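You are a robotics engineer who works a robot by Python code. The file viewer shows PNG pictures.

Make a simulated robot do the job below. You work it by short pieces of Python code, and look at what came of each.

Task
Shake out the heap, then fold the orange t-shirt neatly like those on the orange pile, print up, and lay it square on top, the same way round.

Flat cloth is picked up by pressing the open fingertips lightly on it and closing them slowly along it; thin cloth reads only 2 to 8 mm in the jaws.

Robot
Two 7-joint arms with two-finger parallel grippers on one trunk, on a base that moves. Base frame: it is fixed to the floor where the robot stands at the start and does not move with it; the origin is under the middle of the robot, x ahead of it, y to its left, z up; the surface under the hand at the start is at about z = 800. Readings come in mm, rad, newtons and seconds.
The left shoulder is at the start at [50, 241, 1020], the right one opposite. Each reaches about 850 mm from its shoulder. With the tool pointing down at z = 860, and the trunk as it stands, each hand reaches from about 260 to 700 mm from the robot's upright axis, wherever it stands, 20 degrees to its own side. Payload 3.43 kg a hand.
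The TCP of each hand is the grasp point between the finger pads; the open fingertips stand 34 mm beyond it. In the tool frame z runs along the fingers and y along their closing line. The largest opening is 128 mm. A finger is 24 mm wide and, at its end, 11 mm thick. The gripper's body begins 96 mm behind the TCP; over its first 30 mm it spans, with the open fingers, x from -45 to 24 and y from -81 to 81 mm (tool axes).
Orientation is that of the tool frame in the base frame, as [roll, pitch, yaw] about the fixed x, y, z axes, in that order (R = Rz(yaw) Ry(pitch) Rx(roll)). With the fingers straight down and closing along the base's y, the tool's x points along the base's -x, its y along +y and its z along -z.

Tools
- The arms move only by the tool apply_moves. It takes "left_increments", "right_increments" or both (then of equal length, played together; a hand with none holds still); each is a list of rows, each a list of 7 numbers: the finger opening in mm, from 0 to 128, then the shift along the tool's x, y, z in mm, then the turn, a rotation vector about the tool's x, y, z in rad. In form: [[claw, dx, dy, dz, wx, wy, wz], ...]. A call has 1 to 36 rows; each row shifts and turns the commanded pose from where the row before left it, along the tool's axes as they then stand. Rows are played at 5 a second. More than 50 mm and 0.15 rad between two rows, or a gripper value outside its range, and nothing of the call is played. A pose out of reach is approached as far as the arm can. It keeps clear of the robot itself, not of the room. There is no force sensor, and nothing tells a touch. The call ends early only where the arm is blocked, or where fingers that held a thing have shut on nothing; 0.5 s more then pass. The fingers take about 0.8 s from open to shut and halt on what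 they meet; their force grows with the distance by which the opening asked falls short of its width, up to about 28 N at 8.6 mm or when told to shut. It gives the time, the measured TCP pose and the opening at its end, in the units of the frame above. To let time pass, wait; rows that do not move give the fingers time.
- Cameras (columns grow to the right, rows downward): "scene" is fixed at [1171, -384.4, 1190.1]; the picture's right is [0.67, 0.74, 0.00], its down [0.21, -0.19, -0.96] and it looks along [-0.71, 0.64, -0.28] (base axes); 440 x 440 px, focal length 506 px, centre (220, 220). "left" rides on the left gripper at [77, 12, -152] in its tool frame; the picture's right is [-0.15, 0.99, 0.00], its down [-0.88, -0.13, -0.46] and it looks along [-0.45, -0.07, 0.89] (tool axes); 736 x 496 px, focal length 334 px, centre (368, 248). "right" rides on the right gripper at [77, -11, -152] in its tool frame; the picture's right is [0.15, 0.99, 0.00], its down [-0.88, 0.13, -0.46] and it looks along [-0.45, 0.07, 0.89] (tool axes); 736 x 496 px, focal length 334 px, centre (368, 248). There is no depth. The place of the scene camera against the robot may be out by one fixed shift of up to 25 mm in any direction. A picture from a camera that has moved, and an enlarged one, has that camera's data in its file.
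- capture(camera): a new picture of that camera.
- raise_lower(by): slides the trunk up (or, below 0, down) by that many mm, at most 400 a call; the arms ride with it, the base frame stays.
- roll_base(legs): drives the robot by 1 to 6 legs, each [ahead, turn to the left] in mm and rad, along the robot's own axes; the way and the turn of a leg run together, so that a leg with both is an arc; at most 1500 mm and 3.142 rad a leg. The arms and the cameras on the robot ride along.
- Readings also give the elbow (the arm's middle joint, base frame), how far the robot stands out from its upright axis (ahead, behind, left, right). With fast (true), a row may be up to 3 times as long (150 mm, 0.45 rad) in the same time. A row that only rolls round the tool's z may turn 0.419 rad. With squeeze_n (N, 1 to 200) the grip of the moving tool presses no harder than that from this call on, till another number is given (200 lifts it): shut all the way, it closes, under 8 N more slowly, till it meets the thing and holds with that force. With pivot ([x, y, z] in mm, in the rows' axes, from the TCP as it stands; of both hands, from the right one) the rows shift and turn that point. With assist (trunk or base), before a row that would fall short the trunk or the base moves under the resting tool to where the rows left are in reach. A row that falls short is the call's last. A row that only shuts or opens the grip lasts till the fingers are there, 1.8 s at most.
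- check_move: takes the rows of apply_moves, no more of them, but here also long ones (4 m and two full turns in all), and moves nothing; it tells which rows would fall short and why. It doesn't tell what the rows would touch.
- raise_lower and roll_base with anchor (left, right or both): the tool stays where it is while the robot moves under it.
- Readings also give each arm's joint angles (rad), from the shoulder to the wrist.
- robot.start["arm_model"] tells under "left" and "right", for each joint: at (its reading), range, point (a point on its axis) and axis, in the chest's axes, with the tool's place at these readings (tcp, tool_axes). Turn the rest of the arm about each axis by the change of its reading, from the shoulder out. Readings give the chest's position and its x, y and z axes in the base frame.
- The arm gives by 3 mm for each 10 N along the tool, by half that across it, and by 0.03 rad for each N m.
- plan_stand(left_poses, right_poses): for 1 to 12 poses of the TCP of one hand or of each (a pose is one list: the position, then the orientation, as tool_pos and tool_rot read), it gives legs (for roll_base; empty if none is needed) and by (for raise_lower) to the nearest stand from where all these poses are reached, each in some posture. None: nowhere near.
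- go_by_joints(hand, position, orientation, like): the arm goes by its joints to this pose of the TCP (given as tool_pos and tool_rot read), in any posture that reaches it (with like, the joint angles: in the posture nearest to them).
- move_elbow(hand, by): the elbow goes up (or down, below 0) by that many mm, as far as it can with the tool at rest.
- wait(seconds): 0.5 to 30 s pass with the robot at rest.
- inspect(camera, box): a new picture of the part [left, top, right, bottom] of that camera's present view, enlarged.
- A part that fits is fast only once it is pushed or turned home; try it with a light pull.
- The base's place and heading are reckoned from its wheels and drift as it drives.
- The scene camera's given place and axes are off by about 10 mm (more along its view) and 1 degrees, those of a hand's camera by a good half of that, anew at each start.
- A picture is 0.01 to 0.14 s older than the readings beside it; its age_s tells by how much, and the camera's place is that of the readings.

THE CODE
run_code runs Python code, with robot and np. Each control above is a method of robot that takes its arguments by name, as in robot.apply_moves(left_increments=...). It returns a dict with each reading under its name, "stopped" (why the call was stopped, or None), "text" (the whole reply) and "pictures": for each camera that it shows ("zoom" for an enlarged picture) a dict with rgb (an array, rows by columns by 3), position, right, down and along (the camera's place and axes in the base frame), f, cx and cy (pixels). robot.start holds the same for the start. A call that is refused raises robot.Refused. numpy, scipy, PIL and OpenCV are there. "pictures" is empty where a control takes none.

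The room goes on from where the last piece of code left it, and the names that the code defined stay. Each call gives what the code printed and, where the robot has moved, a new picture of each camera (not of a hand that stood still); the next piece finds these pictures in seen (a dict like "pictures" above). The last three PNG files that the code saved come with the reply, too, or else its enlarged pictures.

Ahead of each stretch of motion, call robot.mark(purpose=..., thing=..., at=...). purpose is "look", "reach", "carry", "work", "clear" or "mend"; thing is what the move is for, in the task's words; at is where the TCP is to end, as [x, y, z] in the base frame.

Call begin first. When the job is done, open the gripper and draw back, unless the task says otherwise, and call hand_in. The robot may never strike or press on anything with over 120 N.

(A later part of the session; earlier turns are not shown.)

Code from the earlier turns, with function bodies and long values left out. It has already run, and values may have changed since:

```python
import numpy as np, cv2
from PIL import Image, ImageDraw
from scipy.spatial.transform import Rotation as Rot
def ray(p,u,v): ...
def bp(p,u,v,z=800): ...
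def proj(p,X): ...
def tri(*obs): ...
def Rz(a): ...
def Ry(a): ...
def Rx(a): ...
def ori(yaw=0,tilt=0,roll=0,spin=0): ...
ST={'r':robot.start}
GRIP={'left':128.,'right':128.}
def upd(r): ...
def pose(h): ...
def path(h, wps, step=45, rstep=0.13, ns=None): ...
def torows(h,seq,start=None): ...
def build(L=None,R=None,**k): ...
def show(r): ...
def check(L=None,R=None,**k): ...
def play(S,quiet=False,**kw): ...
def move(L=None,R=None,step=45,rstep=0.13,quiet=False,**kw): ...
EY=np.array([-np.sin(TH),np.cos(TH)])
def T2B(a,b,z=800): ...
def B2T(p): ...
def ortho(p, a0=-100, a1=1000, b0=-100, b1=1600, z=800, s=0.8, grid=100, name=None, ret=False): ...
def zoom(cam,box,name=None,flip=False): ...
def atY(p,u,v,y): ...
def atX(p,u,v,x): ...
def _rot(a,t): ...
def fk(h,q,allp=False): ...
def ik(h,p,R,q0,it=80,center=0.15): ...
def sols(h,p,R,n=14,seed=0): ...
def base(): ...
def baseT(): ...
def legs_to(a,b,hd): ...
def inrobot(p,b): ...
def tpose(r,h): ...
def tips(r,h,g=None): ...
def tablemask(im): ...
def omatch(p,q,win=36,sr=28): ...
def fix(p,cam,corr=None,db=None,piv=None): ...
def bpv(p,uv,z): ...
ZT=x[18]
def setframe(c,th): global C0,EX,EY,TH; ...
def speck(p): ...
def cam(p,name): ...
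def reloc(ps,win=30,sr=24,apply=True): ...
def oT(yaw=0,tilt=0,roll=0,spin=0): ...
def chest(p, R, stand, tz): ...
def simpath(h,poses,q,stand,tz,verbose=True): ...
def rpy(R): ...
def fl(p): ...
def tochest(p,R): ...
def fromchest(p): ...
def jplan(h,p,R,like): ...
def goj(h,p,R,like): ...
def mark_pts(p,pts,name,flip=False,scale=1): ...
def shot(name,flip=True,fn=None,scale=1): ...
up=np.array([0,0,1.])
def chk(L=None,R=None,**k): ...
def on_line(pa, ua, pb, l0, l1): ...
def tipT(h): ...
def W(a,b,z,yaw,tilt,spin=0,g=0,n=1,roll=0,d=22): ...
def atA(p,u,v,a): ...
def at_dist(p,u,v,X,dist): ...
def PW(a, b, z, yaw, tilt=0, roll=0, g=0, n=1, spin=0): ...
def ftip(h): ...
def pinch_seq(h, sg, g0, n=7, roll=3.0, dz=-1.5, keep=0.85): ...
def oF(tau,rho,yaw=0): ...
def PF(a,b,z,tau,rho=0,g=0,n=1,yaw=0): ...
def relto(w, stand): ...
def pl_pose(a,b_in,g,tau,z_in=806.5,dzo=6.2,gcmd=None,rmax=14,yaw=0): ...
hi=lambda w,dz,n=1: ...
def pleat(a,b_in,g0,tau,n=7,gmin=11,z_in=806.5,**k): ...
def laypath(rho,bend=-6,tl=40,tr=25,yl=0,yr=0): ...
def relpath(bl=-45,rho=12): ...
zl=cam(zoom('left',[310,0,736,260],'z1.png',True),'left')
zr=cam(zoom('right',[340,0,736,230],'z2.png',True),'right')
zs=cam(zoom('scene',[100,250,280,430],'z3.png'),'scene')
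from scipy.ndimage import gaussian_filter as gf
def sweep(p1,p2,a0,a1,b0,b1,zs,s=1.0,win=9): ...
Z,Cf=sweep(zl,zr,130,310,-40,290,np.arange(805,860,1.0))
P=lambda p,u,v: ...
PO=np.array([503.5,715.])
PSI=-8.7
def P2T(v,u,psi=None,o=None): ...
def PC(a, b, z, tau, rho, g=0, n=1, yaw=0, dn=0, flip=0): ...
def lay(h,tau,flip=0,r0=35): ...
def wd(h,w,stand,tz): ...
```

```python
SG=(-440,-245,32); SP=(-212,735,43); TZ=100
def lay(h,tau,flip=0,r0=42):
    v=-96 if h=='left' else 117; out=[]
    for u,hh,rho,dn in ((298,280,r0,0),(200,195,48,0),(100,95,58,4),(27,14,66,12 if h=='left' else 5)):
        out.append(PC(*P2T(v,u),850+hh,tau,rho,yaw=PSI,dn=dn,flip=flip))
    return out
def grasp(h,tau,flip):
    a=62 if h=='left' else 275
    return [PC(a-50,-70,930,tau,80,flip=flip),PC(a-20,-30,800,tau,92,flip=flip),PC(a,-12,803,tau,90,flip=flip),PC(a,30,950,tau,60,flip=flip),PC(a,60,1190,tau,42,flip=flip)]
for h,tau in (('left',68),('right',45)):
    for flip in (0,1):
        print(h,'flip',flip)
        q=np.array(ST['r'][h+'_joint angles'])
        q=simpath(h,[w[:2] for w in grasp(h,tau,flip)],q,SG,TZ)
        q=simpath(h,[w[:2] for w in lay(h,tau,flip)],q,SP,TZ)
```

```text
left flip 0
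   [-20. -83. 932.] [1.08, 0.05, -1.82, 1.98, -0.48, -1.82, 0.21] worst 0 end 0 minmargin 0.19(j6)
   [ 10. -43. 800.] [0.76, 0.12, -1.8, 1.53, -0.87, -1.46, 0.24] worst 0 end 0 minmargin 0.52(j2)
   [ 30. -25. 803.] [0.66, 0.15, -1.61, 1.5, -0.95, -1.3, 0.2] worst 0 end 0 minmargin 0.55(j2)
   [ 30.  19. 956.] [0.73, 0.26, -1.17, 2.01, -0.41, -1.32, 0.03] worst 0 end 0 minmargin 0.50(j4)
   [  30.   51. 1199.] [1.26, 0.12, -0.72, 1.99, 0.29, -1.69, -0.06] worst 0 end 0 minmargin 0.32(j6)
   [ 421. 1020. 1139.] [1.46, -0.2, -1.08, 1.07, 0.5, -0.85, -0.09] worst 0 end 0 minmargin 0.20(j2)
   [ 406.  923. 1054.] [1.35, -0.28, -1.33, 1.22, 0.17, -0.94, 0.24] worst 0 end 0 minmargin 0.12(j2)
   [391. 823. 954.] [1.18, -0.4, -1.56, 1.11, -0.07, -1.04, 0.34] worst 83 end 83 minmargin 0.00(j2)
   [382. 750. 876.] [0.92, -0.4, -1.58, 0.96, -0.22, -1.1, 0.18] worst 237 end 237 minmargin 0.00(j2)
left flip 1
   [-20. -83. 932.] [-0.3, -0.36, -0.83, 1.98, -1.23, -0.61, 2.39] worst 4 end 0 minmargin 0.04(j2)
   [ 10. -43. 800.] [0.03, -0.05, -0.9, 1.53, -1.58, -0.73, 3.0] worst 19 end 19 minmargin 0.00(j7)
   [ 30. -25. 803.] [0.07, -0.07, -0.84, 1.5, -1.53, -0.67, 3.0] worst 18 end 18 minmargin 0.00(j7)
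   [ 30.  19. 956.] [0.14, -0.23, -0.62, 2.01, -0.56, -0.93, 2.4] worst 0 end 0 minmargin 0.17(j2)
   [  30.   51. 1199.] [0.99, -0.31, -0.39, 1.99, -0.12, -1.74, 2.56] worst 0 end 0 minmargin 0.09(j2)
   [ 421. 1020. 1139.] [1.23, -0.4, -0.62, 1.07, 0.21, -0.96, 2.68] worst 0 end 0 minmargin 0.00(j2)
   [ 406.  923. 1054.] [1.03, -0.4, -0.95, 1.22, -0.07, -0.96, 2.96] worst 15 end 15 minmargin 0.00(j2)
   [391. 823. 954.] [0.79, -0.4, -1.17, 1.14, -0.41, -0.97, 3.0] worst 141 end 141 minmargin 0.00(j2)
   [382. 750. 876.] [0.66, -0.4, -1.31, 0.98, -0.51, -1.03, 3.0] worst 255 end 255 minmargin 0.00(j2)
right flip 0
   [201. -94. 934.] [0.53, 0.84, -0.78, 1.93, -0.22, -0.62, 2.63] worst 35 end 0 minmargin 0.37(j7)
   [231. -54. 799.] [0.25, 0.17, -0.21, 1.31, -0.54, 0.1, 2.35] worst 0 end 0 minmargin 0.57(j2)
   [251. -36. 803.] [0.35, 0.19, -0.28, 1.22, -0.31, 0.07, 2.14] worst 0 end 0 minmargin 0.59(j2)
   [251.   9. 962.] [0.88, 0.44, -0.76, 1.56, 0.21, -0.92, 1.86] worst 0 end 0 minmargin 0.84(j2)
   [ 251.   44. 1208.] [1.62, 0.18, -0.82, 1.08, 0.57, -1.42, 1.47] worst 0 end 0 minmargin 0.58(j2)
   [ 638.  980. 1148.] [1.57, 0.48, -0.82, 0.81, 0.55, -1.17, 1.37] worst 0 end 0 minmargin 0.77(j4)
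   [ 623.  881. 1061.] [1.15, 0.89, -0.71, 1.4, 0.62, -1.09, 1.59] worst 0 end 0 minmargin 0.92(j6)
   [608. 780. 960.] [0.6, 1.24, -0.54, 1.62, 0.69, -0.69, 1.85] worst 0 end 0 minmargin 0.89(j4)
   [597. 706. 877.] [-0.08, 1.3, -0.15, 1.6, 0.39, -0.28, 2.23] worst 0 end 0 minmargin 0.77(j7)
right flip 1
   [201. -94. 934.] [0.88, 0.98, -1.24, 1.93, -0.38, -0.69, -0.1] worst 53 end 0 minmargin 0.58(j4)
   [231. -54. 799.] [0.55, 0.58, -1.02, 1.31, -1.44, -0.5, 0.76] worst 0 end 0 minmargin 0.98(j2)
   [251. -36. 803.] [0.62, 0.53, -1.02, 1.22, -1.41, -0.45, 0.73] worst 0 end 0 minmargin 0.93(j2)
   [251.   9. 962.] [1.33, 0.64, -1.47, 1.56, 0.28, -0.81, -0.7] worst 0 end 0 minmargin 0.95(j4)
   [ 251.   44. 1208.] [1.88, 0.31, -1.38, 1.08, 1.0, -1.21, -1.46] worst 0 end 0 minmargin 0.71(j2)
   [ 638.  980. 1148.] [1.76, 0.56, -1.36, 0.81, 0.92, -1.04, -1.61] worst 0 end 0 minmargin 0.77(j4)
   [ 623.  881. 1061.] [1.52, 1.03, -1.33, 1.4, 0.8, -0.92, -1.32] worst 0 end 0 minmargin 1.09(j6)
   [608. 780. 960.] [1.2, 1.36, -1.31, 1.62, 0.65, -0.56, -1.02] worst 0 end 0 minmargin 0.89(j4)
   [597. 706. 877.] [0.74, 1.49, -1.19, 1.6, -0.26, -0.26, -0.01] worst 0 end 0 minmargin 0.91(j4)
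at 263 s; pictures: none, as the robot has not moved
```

```python
def slack(h,w,st,tz):
    v=wd(h,w,st,tz); d=np.linalg.norm(v); sg=1 if h=='left' else -1
    cr=np.degrees(np.arcsin(-sg*v[1]/d)); lim=23+np.degrees(np.arccos(min(1,d/611)))
    return min(611-d,(lim-cr)*5)
for tl,tr in ((68,45),(75,45),(80,50),(85,50),(75,55)):
  for r0 in (42,55):
    Ls=lay('left',tl,r0=r0); Rs=lay('right',tr,r0=r0); best=[]
    for hd in range(10,56,3):
        for b in range(560,901,15):
            for tz in (50,100,150):
                st=(-212,b,hd); d=[slack(h,w,st,tz) for h,S in (('left',Ls),('right',Rs)) for w in S]
                best.append((round(-min(d)),hd,b,tz,np.round(d).tolist()))
    best.sort(); print(tl,tr,r0,best[0])
```

```text
68 45 42 (21, 37, 665, 150, [86.0, 108.0, 42.0, -21.0, -19.0, 67.0, 115.0, 117.0])
68 45 55 (6, 28, 710, 150, [135.0, 142.0, 63.0, -6.0, -6.0, 51.0, 95.0, 94.0])
75 45 42 (9, 31, 725, 150, [125.0, 132.0, 58.0, -8.0, -9.0, 71.0, 111.0, 106.0])
75 45 55 (-6, 37, 665, 150, [93.0, 114.0, 65.0, 6.0, 6.0, 67.0, 115.0, 117.0])
80 50 42 (-1, 28, 755, 150, [142.0, 145.0, 69.0, 2.0, 1.0, 77.0, 114.0, 107.0])
80 50 55 (-14, 28, 740, 150, [142.0, 148.0, 81.0, 16.0, 14.0, 70.0, 110.0, 105.0])
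85 50 42 (-9, 34, 725, 150, [110.0, 123.0, 70.0, 11.0, 9.0, 88.0, 128.0, 123.0])
85 50 55 (-22, 34, 710, 150, [108.0, 123.0, 80.0, 23.0, 22.0, 81.0, 124.0, 121.0])
75 55 42 (5, 28, 740, 150, [139.0, 142.0, 64.0, -4.0, -5.0, 73.0, 114.0, 111.0])
75 55 55 (-7, 34, 695, 100, [109.0, 132.0, 66.0, 7.0, 7.0, 75.0, 132.0, 143.0])
at 263 s; pictures: none, as the robot has not moved
```

```python
for tl,tr,r0 in ((68,45,42),(75,45,45),(75,50,45),(80,50,45)):
    Ls=lay('left',tl,r0=r0); Rs=lay('right',tr,r0=r0)
    for k in (1,2):
      best=[]
      for b in range(620,941,20):
        for tz in (50,100,150):
            f=lambda idx:max((min(slack(h,S[i],(-212,b,hd),tz) for h,S in (('left',Ls),('right',Rs)) for i in idx),hd) for hd in range(0,70,3))
            s1,h1=f(range(0,k+1)); s2,h2=f(range(k,4)); best.append((round(min(s1,s2)),b,tz,h1,round(s1),h2,round(s2)))
      best.sort(reverse=True); print(tl,tr,r0,k,best[:2])
```

```text
68 45 42 1 [(27, 700, 150, 45, 32, 24, 27), (26, 720, 150, 42, 33, 21, 26)]
68 45 42 2 [(8, 740, 150, 33, 8, 15, 43), (8, 720, 150, 36, 8, 15, 46)]
75 45 45 1 [(37, 720, 150, 45, 40, 24, 37), (37, 720, 100, 45, 41, 24, 37)]
75 45 45 2 [(20, 780, 150, 30, 20, 12, 44), (19, 800, 150, 27, 19, 9, 33)]
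75 50 45 1 [(42, 720, 100, 45, 42, 24, 43), (39, 740, 100, 42, 46, 21, 39)]
75 50 45 2 [(21, 760, 100, 33, 21, 12, 59), (20, 820, 150, 24, 20, 6, 32)]
80 50 45 1 [(45, 700, 150, 45, 45, 27, 47), (45, 680, 150, 48, 45, 30, 49)]
80 50 45 2 [(31, 740, 150, 36, 31, 18, 70), (30, 760, 150, 33, 30, 15, 62)]
at 263 s; pictures: none, as the robot has not moved
```

```python
def lay(h,tau,flip=0,r0=52):
    v=-96 if h=='left' else 117; out=[]
    for u,hh,rho,dn in ((292,278,r0,0),(200,195,55,3),(100,95,60,10),(27,14,66,19 if h=='left' else 5)):
        out.append(PC(*P2T(v,u),850+hh,tau,rho,yaw=PSI,dn=dn if (h=='left' or u<50) else 0,flip=flip))
    return out
TL,TR=88,49
Ls=lay('left',TL); Rs=lay('right',TR,1)
for tz in (50,100,130,160,200):
    best=[]
    for hd in range(16,50,2):
        for b in range(620,861,10):
            st=(-212,b,hd); d=[slack(h,w,st,tz) for h,S in (('left',Ls),('right',Rs)) for w in S]
            best.append((round(-min(d)),hd,b,tz,np.round(d).tolist()))
    best.sort(); print(best[0])
SG=(-425,-240,32)
for h,tau,fp in (('left',TL,0),('right',TR,1)):
    print(h,[round(slack(h,w,SG,130)) for w in grasp(h,tau,fp)])
    q=np.array(ST['r'][h+'_joint angles'])
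    q=simpath(h,[w[:2] for w in grasp(h,tau,fp)],q,SG,130)
    q=simpath(h,[w[:2] for w in lay(h,tau,fp)],q,(-212,730,32),130)
```

```text
(-15, 32, 750, 50, [119.0, 141.0, 77.0, 17.0, 15.0, 92.0, 146.0, 151.0])
(-22, 32, 740, 100, [122.0, 139.0, 82.0, 23.0, 22.0, 93.0, 138.0, 136.0])
(-24, 34, 720, 130, [110.0, 126.0, 82.0, 24.0, 24.0, 93.0, 133.0, 129.0])
(-24, 32, 730, 160, [118.0, 128.0, 84.0, 24.0, 25.0, 88.0, 121.0, 111.0])
(-22, 28, 750, 200, [133.0, 132.0, 89.0, 22.0, 22.0, 77.0, 98.0, 82.0])
left [223, 160, 151, 250, 299]
   [-22. -71. 930.] [0.92, 0.39, -1.8, 2.09, -0.78, -1.28, 0.25] worst 0 end 0 minmargin 0.42(j4)
   [  8. -31. 800.] [0.71, 0.38, -1.76, 1.61, -1.13, -1.02, 0.41] worst 0 end 0 minmargin 0.78(j2)
   [ 28. -13. 803.] [0.66, 0.39, -1.62, 1.57, -1.17, -0.89, 0.44] worst 0 end 0 minmargin 0.79(j2)
   [ 28.  29. 951.] [0.75, 0.58, -1.35, 2.01, -0.65, -0.81, 0.45] worst 0 end 0 minmargin 0.51(j4)
   [  28.   59. 1191.] [1.24, 0.61, -1.04, 2.2, 0.27, -1.04, 0.32] worst 0 end 0 minmargin 0.31(j4)
   [ 419. 1022. 1129.] [1.31, 0.28, -1.23, 1.41, 0.24, -0.43, 0.09] worst 0 end 0 minmargin 0.68(j2)
   [ 405.  931. 1047.] [1.09, 0.13, -1.22, 1.48, -0.06, -0.6, 0.12] worst 0 end 0 minmargin 0.53(j2)
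   [391. 832. 951.] [0.95, -0.06, -1.34, 1.39, -0.23, -0.73, 0.12] worst 0 end 0 minmargin 0.34(j2)
   [381. 760. 876.] [0.9, -0.25, -1.47, 1.19, -0.21, -0.8, 0.06] worst 0 end 0 minmargin 0.15(j2)
right [234, 96, 83, 158, 96]
   [199. -92. 934.] [0.71, 0.91, -1.16, 1.94, -0.5, -0.8, -0.11] worst 65 end 0 minmargin 0.57(j4)
   [229. -52. 799.] [0.51, 0.53, -1.06, 1.27, -1.42, -0.62, 0.72] worst 0 end 0 minmargin 0.93(j2)
   [249. -34. 803.] [0.58, 0.48, -1.06, 1.19, -1.39, -0.57, 0.69] worst 0 end 0 minmargin 0.88(j2)
   [249.  11. 961.] [1.11, 0.59, -1.27, 1.6, 0.07, -0.92, -0.73] worst 0 end 0 minmargin 0.91(j4)
   [ 249.   45. 1207.] [1.72, 0.33, -1.23, 1.27, 0.74, -1.33, -1.35] worst 0 end 0 minmargin 0.68(j6)
   [ 635.  972. 1142.] [1.6, 0.27, -1.21, 0.67, 0.68, -0.82, -1.45] worst 0 end 0 minmargin 0.63(j4)
   [ 621.  881. 1058.] [1.36, 0.67, -1.2, 1.23, 0.52, -0.8, -1.18] worst 0 end 0 minmargin 1.08(j2)
   [606. 781. 956.] [1.01, 0.96, -1.11, 1.46, 0.26, -0.56, -0.88] worst 0 end 0 minmargin 1.06(j4)
   [596. 708. 876.] [0.73, 1.06, -0.99, 1.43, 0.07, -0.34, -0.65] worst 0 end 0 minmargin 1.08(j4)
at 263 s; pictures: none, as the robot has not moved
```

```python
SG=(-405,-235,32); SP=(-212,748,29)
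preL=PC(-45,-32,955,TL,85,g=70); preR=PC(205,-85,955,TR,85,g=70,flip=1)
def jrows(h,w,like,lift=40,n=None):
    q0=np.array(ST['r'][h+'_joint angles']); q1,ep,er=ik(h,*tochest(w[0],w[1]),like); print(h,np.round(q1,2),round(ep,1),round(er,3))
    r=ST['r']; Cp=np.array(r['chest position']); CA=np.array(r['chest axes']).T
    p0,R0=pose(h); out=[]
    F=lambda q:(lambda p,R:(Cp+CA@p,CA@R))(*fk(h,q))
    a0,A0=F(q0); a1,A1=F(q1)
    for k in range(1,n+1):
        t=k/n; p,R=F(q0+(q1-q0)*t)
        d=(p0-a0)*(1-t)+(w[0]-a1)*t
        e=Rot.from_matrix(A0.T@R0).as_rotvec()*(1-t)+Rot.from_matrix(A1.T@w[1]).as_rotvec()*t
        out.append((p+d+up*lift*np.sin(np.pi*t),R@Rot.from_rotvec(e).as_matrix(),GRIP[h]+(w[2]-GRIP[h])*t))
    return out
print(ST['r']['chest axes'],ST['r']['chest position'])
N=27
sl=jrows('left',relto(preL,SG),[0.92,0.39,-1.8,2.09,-0.78,-1.28,0.25],20,N); sr=jrows('right',relto(preR,SG),[0.71,0.91,-1.16,1.94,-0.5,-0.8,-0.11],30,N)
for a_,b_ in list(zip(sl,sr))[::2]: print(B2T(a_[0]+a_[1][:,2]*34).round(),B2T(a_[0]-a_[1][:,2]*110).round(),'|',B2T(b_[0]+b_[1][:,2]*34).round(),B2T(b_[0]-b_[1][:,2]*110).round())
rl=np.array(torows('left',sl)); rr=np.array(torows('right',sr))
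print([ (np.linalg.norm(x[:,1:4],axis=1).max().round(),np.linalg.norm(x[:,4:],axis=1).max().round(3)) for x in (rl,rr)])
print(robot.check_move(left_increments=rl.tolist(),right_increments=rr.tolist())['text'])
```

```text
[[0.2216, 0.9751, 0.0], [-0.9751, 0.2216, 0.0], [0.0, 0.0, 1.0]] [103.3, -365.7, 1220.2]
left [ 0.3  0.7 -1.4  2.2 -1.2 -0.9  0.1] 0.0 0.0
right [ 0.4  0.9 -1.1  2.  -0.8 -0.8  0.1] 0.0 0.0
[ 53. -50. 905.] [ -50.  -75. 1003.] | [284. -40. 902.] [ 222.  -73. 1028.]
[ 46. -23. 913.] [ -60.  -58. 1004.] | [281.   6. 908.] [ 218.  -43. 1028.]
[ 35.   3. 921.] [ -73.  -43. 1004.] | [271.  51. 914.] [ 211.  -14. 1028.]
[ 21.  28. 928.] [ -88.  -29. 1003.] | [255.  93. 921.] [ 199.   14. 1027.]
[  3.  51. 933.] [-105.  -17. 1001.] | [233. 132. 926.] [ 184.   40. 1025.]
[-18.  72. 937.] [-123.   -6.  997.] | [207. 168. 932.] [ 166.   64. 1022.]
[-42.  89. 940.] [-143.    2.  993.] | [178. 199. 937.] [ 146.   85. 1018.]
[-67. 104. 942.] [-164.    8.  988.] | [147. 226. 942.] [ 124.  103. 1013.]
[-94. 115. 944.] [-186.   11.  982.] | [115. 249. 946.] [ 101.  119. 1007.]
[-121.  123.  946.] [-208.   13.  977.] | [ 82. 267. 949.] [ 77. 132. 999.]
[-147.  127.  947.] [-230.   11.  971.] | [ 49. 281. 951.] [ 52. 143. 991.]
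[-173.  128.  949.] [-251.    8.  965.] | [ 18. 292. 953.] [ 28. 151. 982.]
[-197.  125.  952.] [-272.    2.  960.] | [-13. 299. 954.] [  4. 157. 973.]
[-220.  119.  955.] [-292.   -5.  955.] | [-42. 303. 955.] [-20. 161. 963.]
[(np.float64(14.0), np.float64(0.063)), (np.float64(21.0), np.float64(0.14))]
every row is in reach
at 263 s; pictures: scene
```

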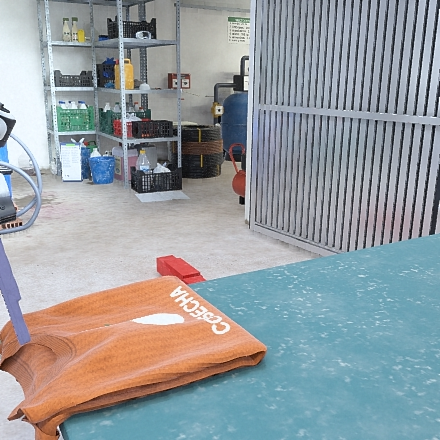

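```python
pl0,pr0,ps0=zl,zr,shot('scene')
robot.mark(purpose='reach',thing='collar end of the folded orange t-shirt',at=[float(v) for v in preL[0]])
r=play({'left':sl,'right':sr})
if not r['stopped']:
    b0=baseT(); th0=np.radians(b0[2]); th1=np.radians(SG[2]); rr_=40.
    d=np.array(SG[:2])-b0[:2]-rr_*np.array([np.sin(th0)-np.sin(th1),np.cos(th1)-np.cos(th0)])
    s1,s2=np.linalg.solve(np.array([[np.cos(th0),np.cos(th1)],[np.sin(th0),np.sin(th1)]]),d); print(s1,s2)
    r=upd(robot.roll_base(legs=[[float(s1),0.],[float(rr_*(th0-th1)),float(th1-th0)],[float(s2),0.]])); show(r)
    pl=shot('left'); pr=shot('right'); reloc([pl,pr])
    print(baseT(),ftip('left'),ftip('right'))
```

```text
t 268.5 stopped None
  left [191.8, 6.4, 955.7] [1.574, 0.086, 2.386] gap 68.8 q [0.963, 0.538, -2.112, 2.171, -0.998, -1.41, 0.37] elb [-212.0, -17.0, 1056.0]
  right [426.9, 135.6, 956.2] [-1.628, -0.063, -0.072] gap 68.8 q [0.812, 0.949, -1.541, 1.955, -0.831, -0.991, 0.328] elb [616.0, -284.0, 1086.0]
  base [102.9, -367.7, 1.342] trunk [-392.0, 9.0]
140.51034503875937 -218.37618291728762
t 273.9 stopped None
  left [318.2, -155.3, 955.8] [1.574, 0.087, 1.347] gap 68.8 q [0.962, 0.536, -2.11, 2.171, -0.998, -1.41, 0.37] elb [93.0, 181.0, 1055.0]
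  right [549.1, -292.4, 956.5] [-1.628, -0.063, -1.108] gap 68.8 q [0.81, 0.953, -1.539, 1.955, -0.831, -0.988, 0.328] elb [283.0, -668.0, 1087.0]
  base [-43.6, -269.4, 0.308] trunk [-392.0, 9.0]
reloc n 110 shift [ 6.7 -1.8] deg 0.33 res 4.0 -> 0.8
[-412.  -228.3   30.3] [-50.1 -37.6 955.7] [197.7 -99.2 954.6]
at 274 s; pictures: scene, right, left
```

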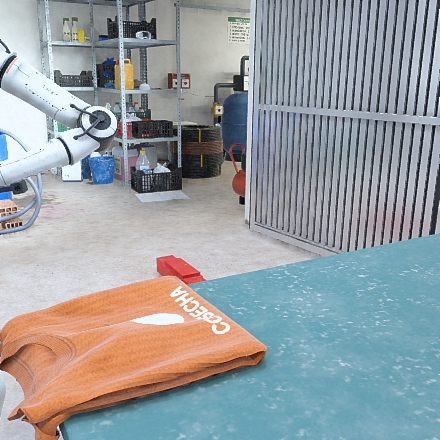

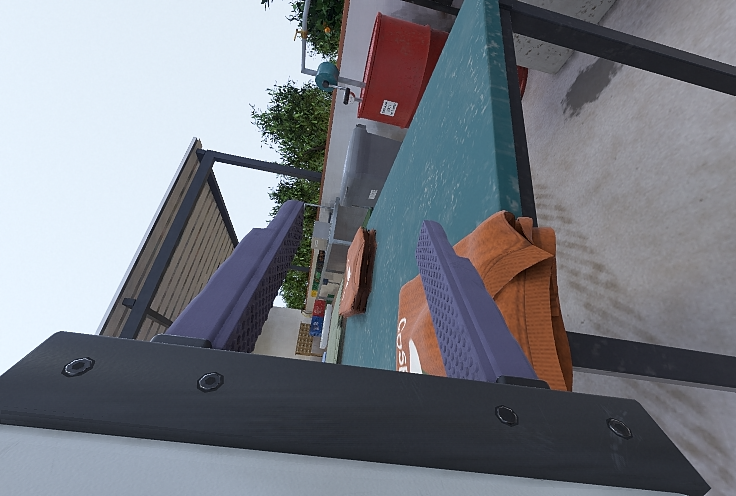

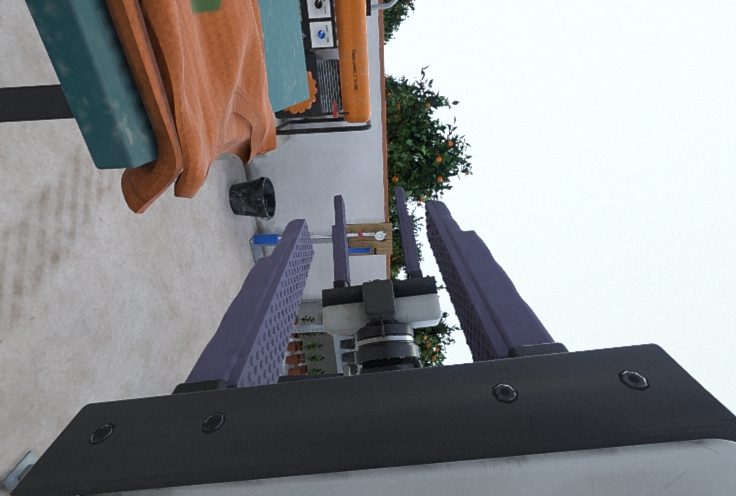

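```python
Lw=[PC(-30,-30,790,TL,90,g=84)]; Rw=[PC(210,-95,790,TR,90,g=84,flip=1)]
robot.mark(purpose='reach',thing='collar end of the folded orange t-shirt',at=[float(v) for v in Lw[-1][0]])
pl1,pr1=pl,pr
if chk(L=Lw,R=Rw):
    r=move(L=Lw,R=Rw)
    pl=shot('left'); pr=shot('right')
    zl=cam(zoom('left',[230,30,500,260]),'left'); Image.fromarray(zl['rgb']).rotate(90,expand=True).save('z1.png')
    zr=cam(zoom('right',[240,130,500,400]),'right'); Image.fromarray(zr['rgb']).rotate(-90,expand=True).save('z2.png')
```

```text
4 every row is in reach
t 275.2 stopped None
  left [338.3, -153.7, 789.8] [1.564, 0.0, 1.381] gap 83.8 q [0.726, 0.318, -2.171, 1.482, -1.168, -1.384, 0.696] elb [84.0, 113.0, 990.0]
  right [560.9, -292.4, 790.0] [-1.567, -0.003, -1.077] gap 83.8 q [0.616, 0.627, -1.614, 1.234, -1.353, -1.005, 0.965] elb [268.0, -594.0, 1006.0]
  base [-49.7, -270.1, 0.312] trunk [-392.0, 9.0]
at 275 s; pictures: scene, right, left, z1.png, z2.png
```

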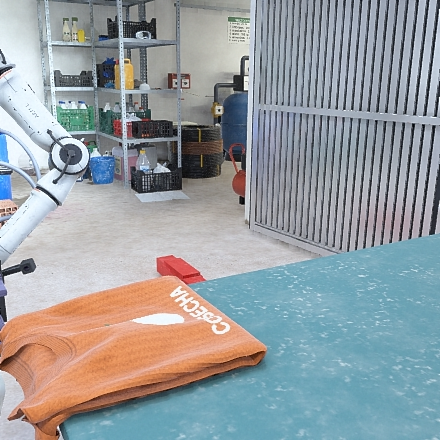

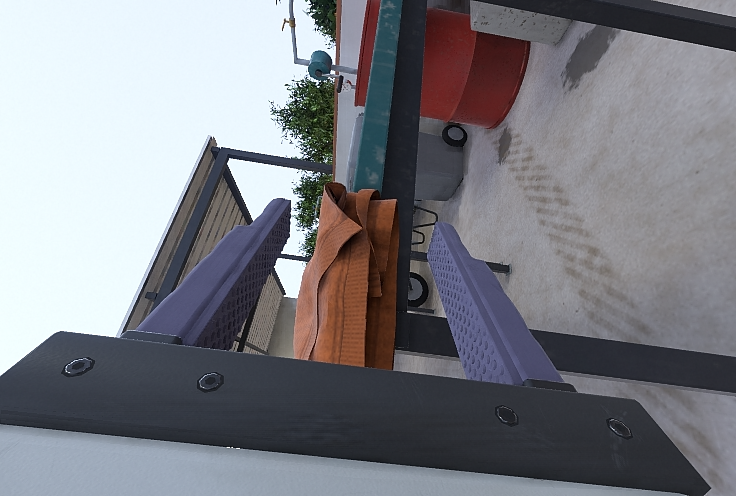

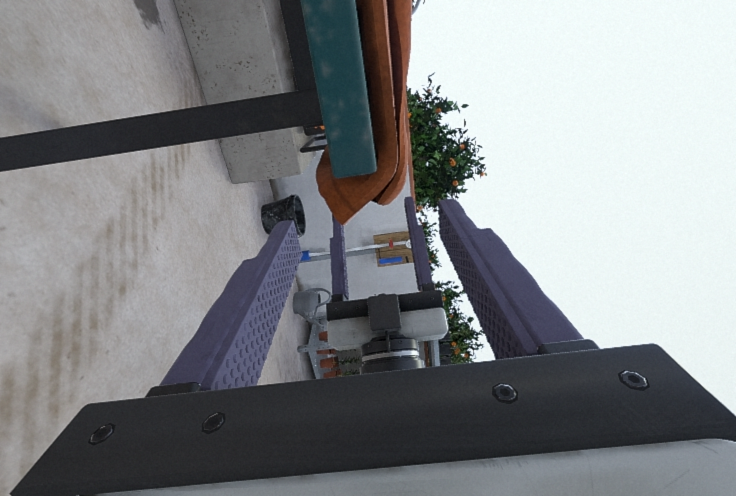

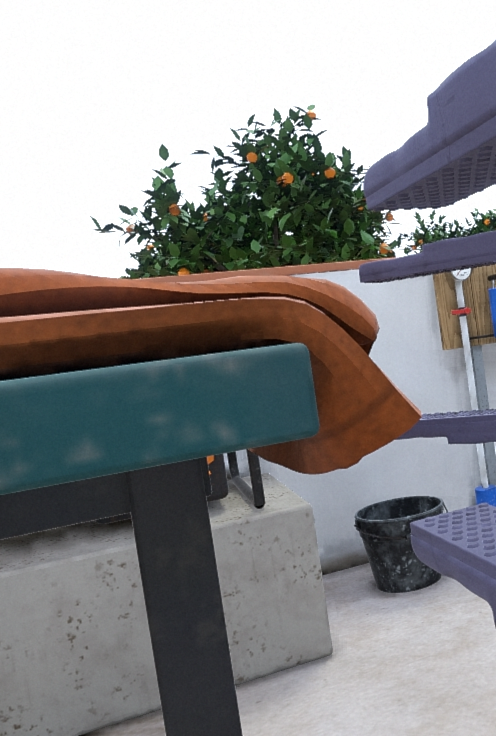

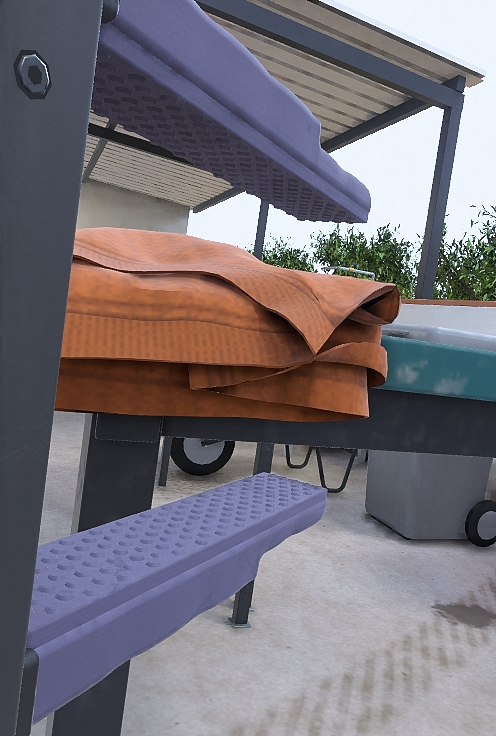

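```python
RZ=lambda x,y:(zr,y,496-x)     # rotated right zoom -> raw
LZ=lambda x,y:(zl,736-y,x)
def atB(p,u,v,b):
    o,d=ray(p,u,v); n=np.r_[EY,0]; return B2T(o+d*(((T2B(0,b)-o)@n)/(d@n)))
print('cams',B2T(zr['position']),B2T(zl['position']))
X,e=tri(RZ(369,417),(pr1,555,229)); print('far hem low corner',B2T(X),e)
X,e=tri(RZ(315,357),(pr1,555,256)); print('collar tip',B2T(X),e)
X,e=tri(RZ(398,290),(pr1,505,211)); print('far shoulder',B2T(X),e)
for nm,x,y in (('edge top',440,343),('edge bottom',440,398),('apron bottom',440,452),('hem bottom mid',150,415),('flap corner',190,387),('lip',386,350),('lip2',386,383)):
    print(nm,[atB(*RZ(x,y),b).round().tolist() for b in (12,0,-15,-35)])
for nm,x,y in (('corner top',309,345),('corner bot',319,436),('hem tip',422,413),('hem low',320,473),('hem low2',255,452),('shoulder',379,330)):
    print(nm,[atA(*LZ(x,y),a).round().tolist() for a in (0,20,50,90)])
X,e=tri(LZ(422,413),(pl1,137,213)); print('near hem tip',B2T(X),e)
X,e=tri(LZ(319,436),(pl1,98,168)); print('table corner bottom',B2T(X),e)
X,e=tri(LZ(309,345),(pl1,157,160)); print('table corner top',B2T(X),e)
```

```text
cams [ 120.5 -275.8  798.3] [-217.8   44.4  799.9]
far hem low corner [272.6 -33.3 762.4] [0.6, 0.6]
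collar tip [229.3 -57.  787.9] [0.0, 0.0]
far shoulder [272.  -44.  821.4] [0.7, 0.7]
edge top [[341.0, 12.0, 802.0], [332.0, 0.0, 802.0], [320.0, -15.0, 801.0], [305.0, -35.0, 801.0]]
edge bottom [[347.0, 12.0, 770.0], [338.0, 0.0, 771.0], [326.0, -15.0, 773.0], [310.0, -35.0, 775.0]]
apron bottom [[353.0, 12.0, 739.0], [344.0, 0.0, 741.0], [332.0, -15.0, 744.0], [315.0, -35.0, 748.0]]
hem bottom mid [[182.0, 12.0, 747.0], [179.0, 0.0, 750.0], [176.0, -15.0, 752.0], [172.0, -35.0, 756.0]]
flap corner [[199.0, 12.0, 763.0], [196.0, 0.0, 764.0], [192.0, -15.0, 766.0], [186.0, -35.0, 768.0]]
lip [[306.0, 12.0, 793.0], [298.0, 0.0, 794.0], [289.0, -15.0, 794.0], [276.0, -35.0, 794.0]]
lip2 [[309.0, 12.0, 775.0], [301.0, 0.0, 776.0], [292.0, -15.0, 778.0], [278.0, -35.0, 779.0]]
corner top [[0.0, -6.0, 800.0], [20.0, -11.0, 801.0], [50.0, -18.0, 801.0], [90.0, -27.0, 801.0]]
corner bot [[0.0, -5.0, 773.0], [20.0, -10.0, 770.0], [50.0, -16.0, 766.0], [90.0, -26.0, 761.0]]
hem tip [[0.0, -39.0, 774.0], [20.0, -47.0, 772.0], [50.0, -58.0, 768.0], [90.0, -74.0, 763.0]]
hem low [[-0.0, -4.0, 762.0], [20.0, -8.0, 758.0], [50.0, -15.0, 753.0], [90.0, -24.0, 746.0]]
hem low2 [[0.0, 14.0, 772.0], [20.0, 11.0, 769.0], [50.0, 7.0, 765.0], [90.0, 2.0, 760.0]]
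shoulder [[0.0, -29.0, 802.0], [20.0, -35.0, 803.0], [50.0, -45.0, 803.0], [90.0, -59.0, 803.0]]
near hem tip [ 17.4 -45.3 771.9] [0.5, 0.5]
table corner bottom [ -3.6  -3.8 773.2] [0.4, 0.4]
table corner top [ 19.   -7.5 800.7] [2.9, 2.9]
at 275 s; pictures: none, as the robot has not moved
```

```python
Image.fromarray(pr1['rgb'][0:260,440:600]).resize((640,1040),Image.LANCZOS).save('a1.png')
Image.fromarray(pr['rgb'][0:260,320:480]).resize((640,1040),Image.LANCZOS).save('a2.png')
def cross_edges(p,row,u0,u1):
    return [(u,tuple(int(x) for x in p['rgb'][row,u])) for u in range(u0,u1,2)]
print(cross_edges(pr1,150,484,540)); print(cross_edges(pr,170,348,424))
# lines along a: (b,z) from two views
def line_bz(o1,o2):
    A=[];B=[]
    for p,u,v in (o1,o2):
        c=B2T(p['position']); x=atB(p,u,v,0); d=(x-c)[1:]; A.append([d[1],-d[0]]); B.append(d[1]*c[1]-d[0]*c[2])
    return np.linalg.solve(A,B)
```

```text
[(484, (76, 118, 136)), (486, (76, 119, 136)), (488, (76, 120, 136)), (490, (75, 118, 134)), (492, (78, 119, 135)), (494, (83, 121, 133)), (496, (44, 77, 87)), (498, (49, 79, 90)), (500, (47, 78, 89)), (502, (45, 76, 86)), (504, (43, 75, 85)), (506, (41, 73, 83)), (508, (45, 75, 85)), (510, (45, 77, 87)), (512, (43, 74, 84)), (514, (53, 73, 82)), (516, (29, 32, 38)), (518, (33, 33, 40)), (520, (32, 34, 40)), (522, (36, 37, 43)), (524, (41, 42, 47)), (526, (36, 37, 44)), (528, (168, 168, 175)), (530, (147, 145, 153)), (532, (141, 140, 147)), (534, (142, 141, 148)), (536, (143, 142, 149)), (538, (139, 138, 144))]
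[(348, (111, 120, 137)), (350, (105, 112, 126)), (352, (99, 105, 116)), (354, (81, 95, 107)), (356, (68, 98, 109)), (358, (34, 67, 78)), (360, (34, 69, 79)), (362, (35, 70, 80)), (364, (37, 70, 80)), (366, (56, 82, 92)), (368, (61, 86, 96)), (370, (43, 73, 84)), (372, (35, 67, 78)), (374, (36, 69, 79)), (376, (37, 71, 81)), (378, (39, 71, 82)), (380, (42, 73, 83)), (382, (39, 65, 74)), (384, (8, 16, 22)), (386, (22, 23, 28)), (388, (23, 25, 30)), (390, (25, 28, 32)), (392, (25, 27, 33)), (394, (26, 28, 34)), (396, (26, 28, 35)), (398, (27, 29, 36)), (400, (31, 34, 40)), (402, (35, 37, 43)), (404, (35, 37, 43)), (406, (35, 37, 43)), (408, (35, 37, 43)), (410, (34, 35, 43)), (412, (30, 33, 41)), (414, (29, 32, 40)), (416, (52, 54, 63)), (418, (63, 65, 75)), (420, (64, 66, 76)), (422, (65, 66, 76))]
at 275 s; pictures: a1.png, a2.png
```

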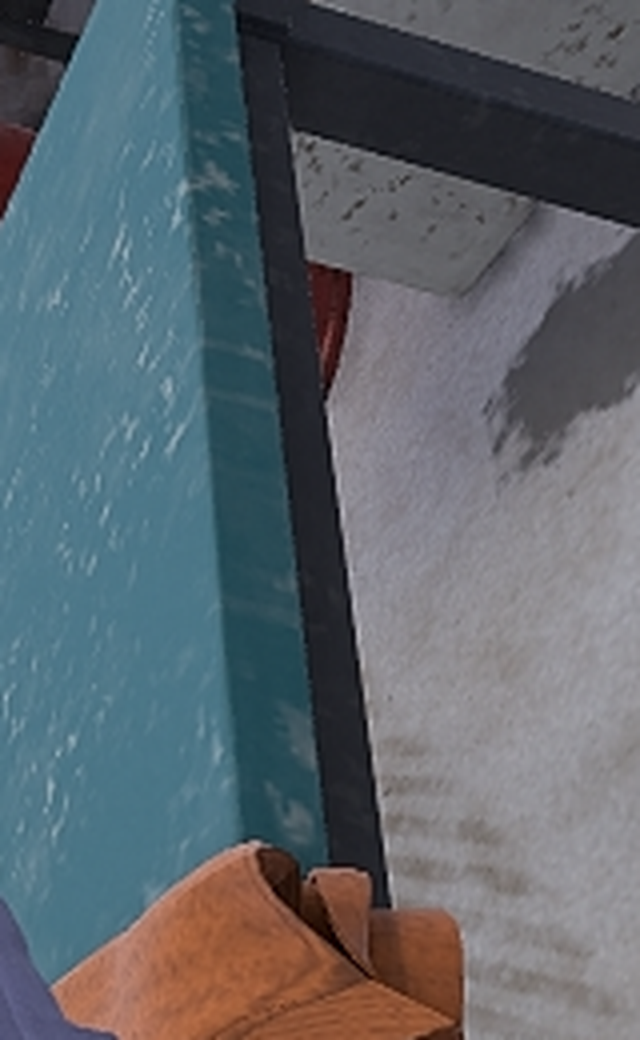

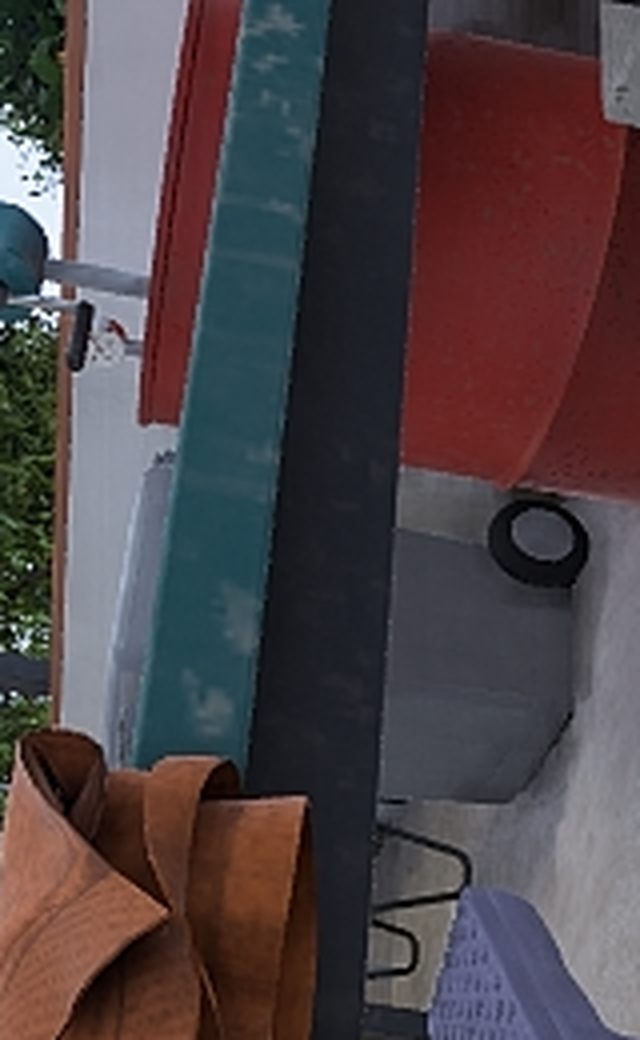

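```python
print('top edge',line_bz((pr1,495.8,150.5),(pr,357,170.5)))
print('under edge',line_bz((pr1,515.5,150.5),(pr,383.8,170.5)))
print('frame bottom',line_bz((pr1,528,150.5),(pr,416,170.5)))
def LP(a,b,z,tau,rho,g,n=1,flip=0,dn=0,yaw=0):
    # (a,b,z): centre of the lower pad's tip edge
    p,R,_,_=PC(a,b,z,tau,rho,g,n,yaw,dn,flip); y=R[:,1]*np.sign(R[2,1])
    return (p+y*g/2,R,g,n)
G=96
Lw=[LP(-22,8,762,TL,90,G),LP(70,8,762,TL,90,G,4)]
Rw=[LP(250,-45,744,TR,90,G,flip=1),LP(281,-2,744,TR,90,G,4,flip=1)]
chk(L=Lw,R=Rw)
for w in Rw: print(slack('right',w,baseT(),199))
```

```text
top edge [ -5.2 799.4]
under edge [ -4.6 773.4]
frame bottom [ 20.6 736. ]
6 every row is in reach
56.4018267542948
23.41866765167356
at 275 s; pictures: scene
```

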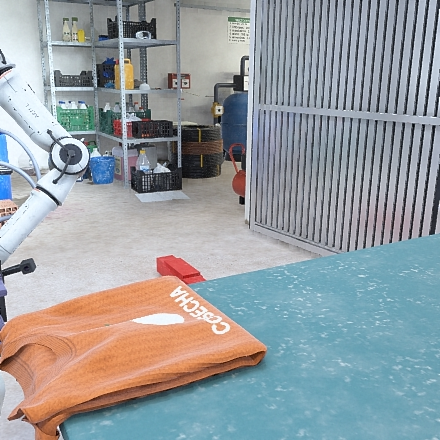

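```python
Lw=[LP(-22,10,764,TL,90,G),LP(72,10,765,TL,90,G,4),LP(72,4,766,TL,90,G,1),LP(72,-25,767,TL,90,G,3),LP(72,-25,796,TL,90,G-10,3)]
Rw=[LP(235,-60,743,TR,90,G,flip=1),LP(281,-1,744,TR,90,G,4,flip=1),LP(281,-1,760,TR,90,G,1,flip=1),LP(279,-21,767,TR,90,G,3,flip=1),LP(279,-21,796,TR,90,G-10,3,flip=1)]
robot.mark(purpose='reach',thing='collar end of the folded orange t-shirt',at=[float(v) for v in Lw[-1][0]])
def sideviews():
    global pl,pr,zl,zr
    pl=shot('left'); pr=shot('right')
    zl=cam(zoom('left',[240,130,500,370]),'left'); Image.fromarray(zl['rgb']).rotate(90,expand=True).save('z1.png')
    zr=cam(zoom('right',[240,130,500,370]),'right'); Image.fromarray(zr['rgb']).rotate(-90,expand=True).save('z2.png')
if chk(L=Lw,R=Rw):
    r=move(L=Lw,R=Rw); sideviews(); zoom('scene',[0,300,140,440],'z3.png'); print(ftip('left'),ftip('right'))
```

```text
13 every row is in reach
t 278.3 stopped None
  left [440.5, -170.7, 838.5] [1.581, 0.002, 1.389] gap 85.9 q [0.888, 0.234, -2.053, 1.443, -0.976, -1.199, 0.646] elb [131.0, 100.0, 1021.0]
  right [647.5, -235.5, 838.2] [-1.578, 0.005, -1.079] gap 85.7 q [0.796, 0.492, -1.567, 1.068, -1.244, -0.803, 0.942] elb [305.1, -544.0, 1023.0]
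  base [-49.7, -270.1, 0.312] trunk [-392.0, 9.0]
[ 72.6 -24.3 838.2] [280.5 -21.1 838. ]
at 279 s; pictures: scene, right, left, z1.png, z2.png, z3.png
```

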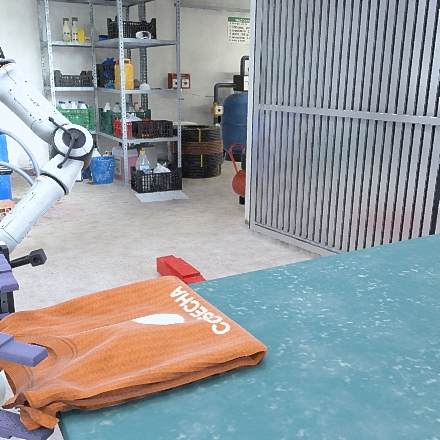

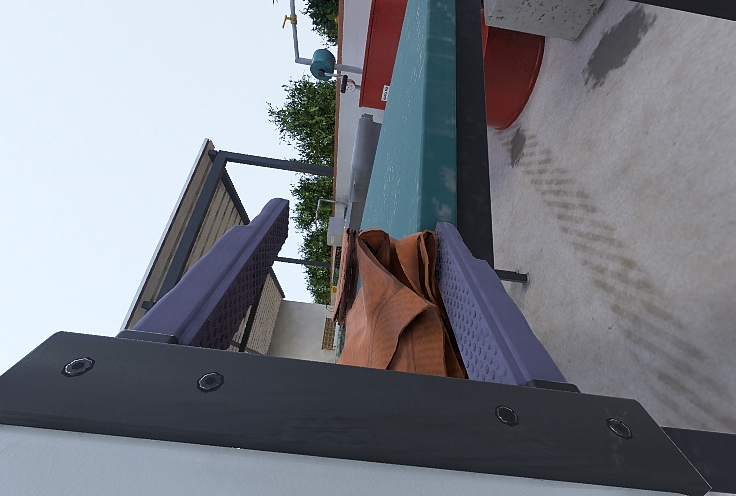

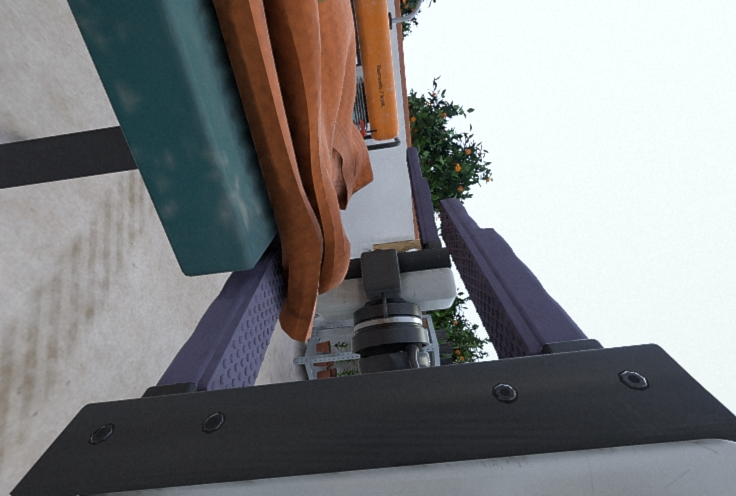

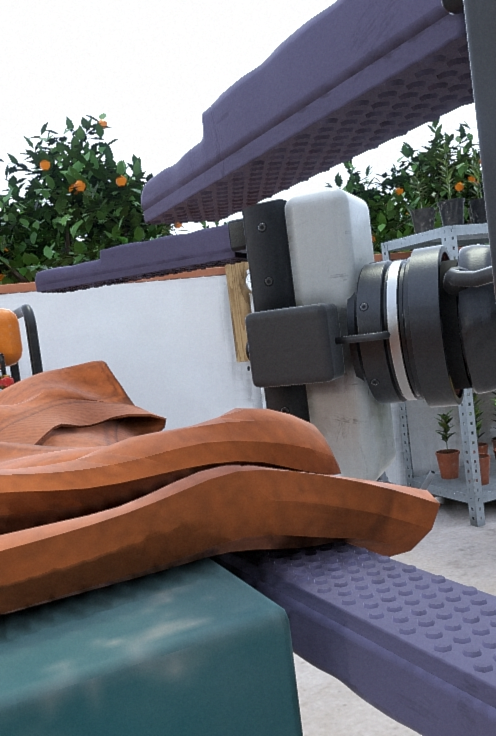

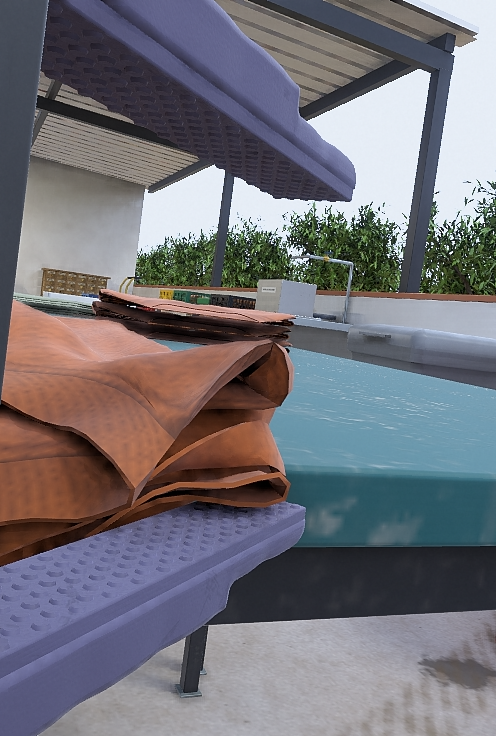

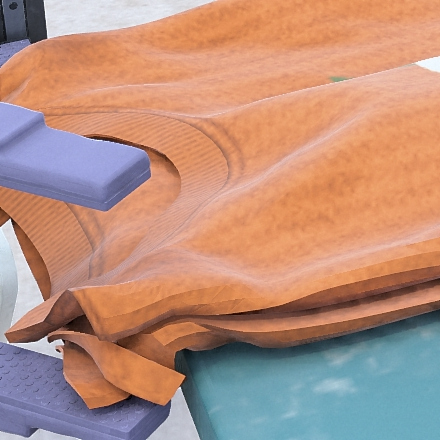

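```python
zs=cam(zoom('scene',[0,366,74,440]),'scene'); Image.fromarray(zs['rgb']).resize((880,880),Image.LANCZOS).save('z3.png')
zr=cam(zoom('right',[340,205,490,385]),'right'); Image.fromarray(zr['rgb']).rotate(-90,expand=True).resize((744,1104),Image.LANCZOS).save('z2.png')
print(zr['rgb'].shape)
```

```text
(496, 736, 3)
at 279 s; pictures: z3.png, z2.png
```

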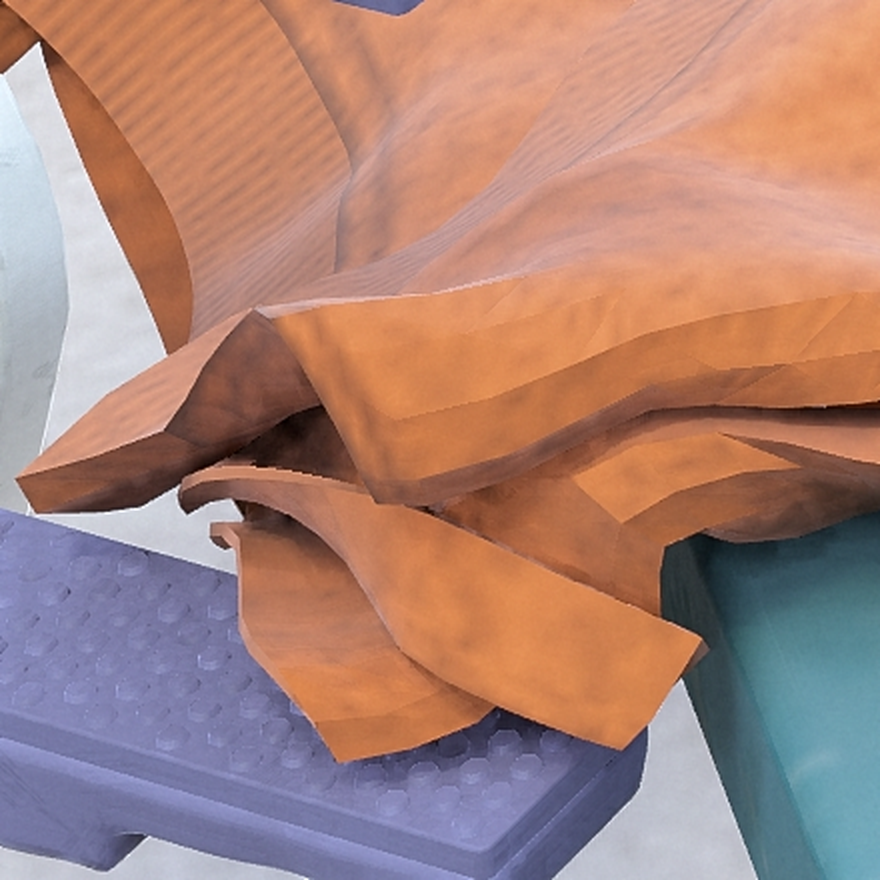

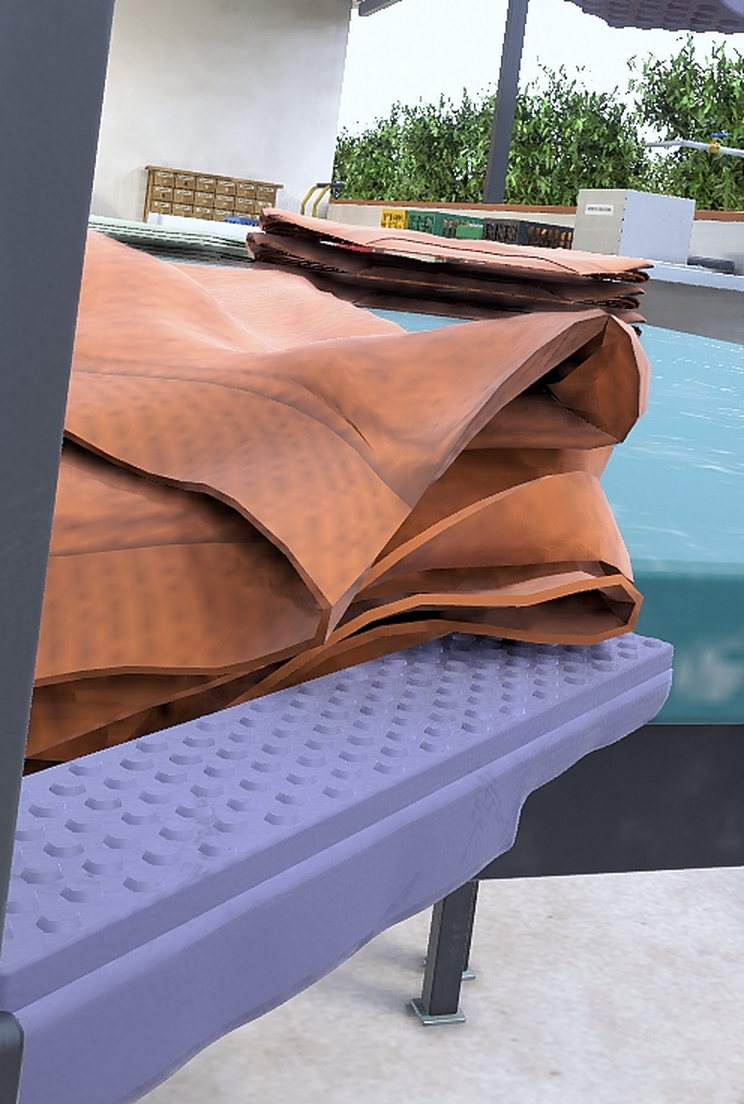

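```python
def clamp(a,b0,b1,tau,flip):
    gs=[72,58,44,32,22,14,0,0]; gl=[86]+gs[:-1]; out=[]
    for i,(g,gp) in enumerate(zip(gs,gl)):
        f=min(1,(i+1)/3); w=LP(a,b0+(b1-b0)*f*f,796+19*f,tau,90-17*f,max(gp,13),flip=flip); out.append((w[0],w[1],g))
    return out
sl=clamp(72,-25,-21,TL,0); sr=clamp(278,-21,-13,TR,1)
t=robot.check_move(left_increments=torows('left',sl),right_increments=torows('right',sr))['text']; print(t)
if 'short' not in t:
    r=play({'left':sl,'right':sr}); sideviews(); zoom('scene',[0,300,140,440],'z3.png'); print(ftip('left'),ftip('right'))
```

```text
every row is in reach
t 280.6 stopped None
  left [441.9, -165.0, 820.9] [1.578, 0.297, 1.384] gap 8.2 q [0.834, 0.237, -2.018, 1.365, -1.054, -1.154, 0.99] elb [120.1, 97.0, 1009.0]
  right [647.3, -223.8, 827.9] [-1.768, -0.227, -1.051] gap 8.3 q [0.843, 0.518, -1.557, 1.182, -0.897, -0.684, 0.401] elb [314.0, -548.0, 1035.0]
  base [-49.7, -270.1, 0.312] trunk [-392.0, 9.0]
[ 72.7 -18.7 820.7] [277.6 -10.6 821.4]
at 281 s; pictures: scene, right, left, z1.png, z2.png, z3.png
```

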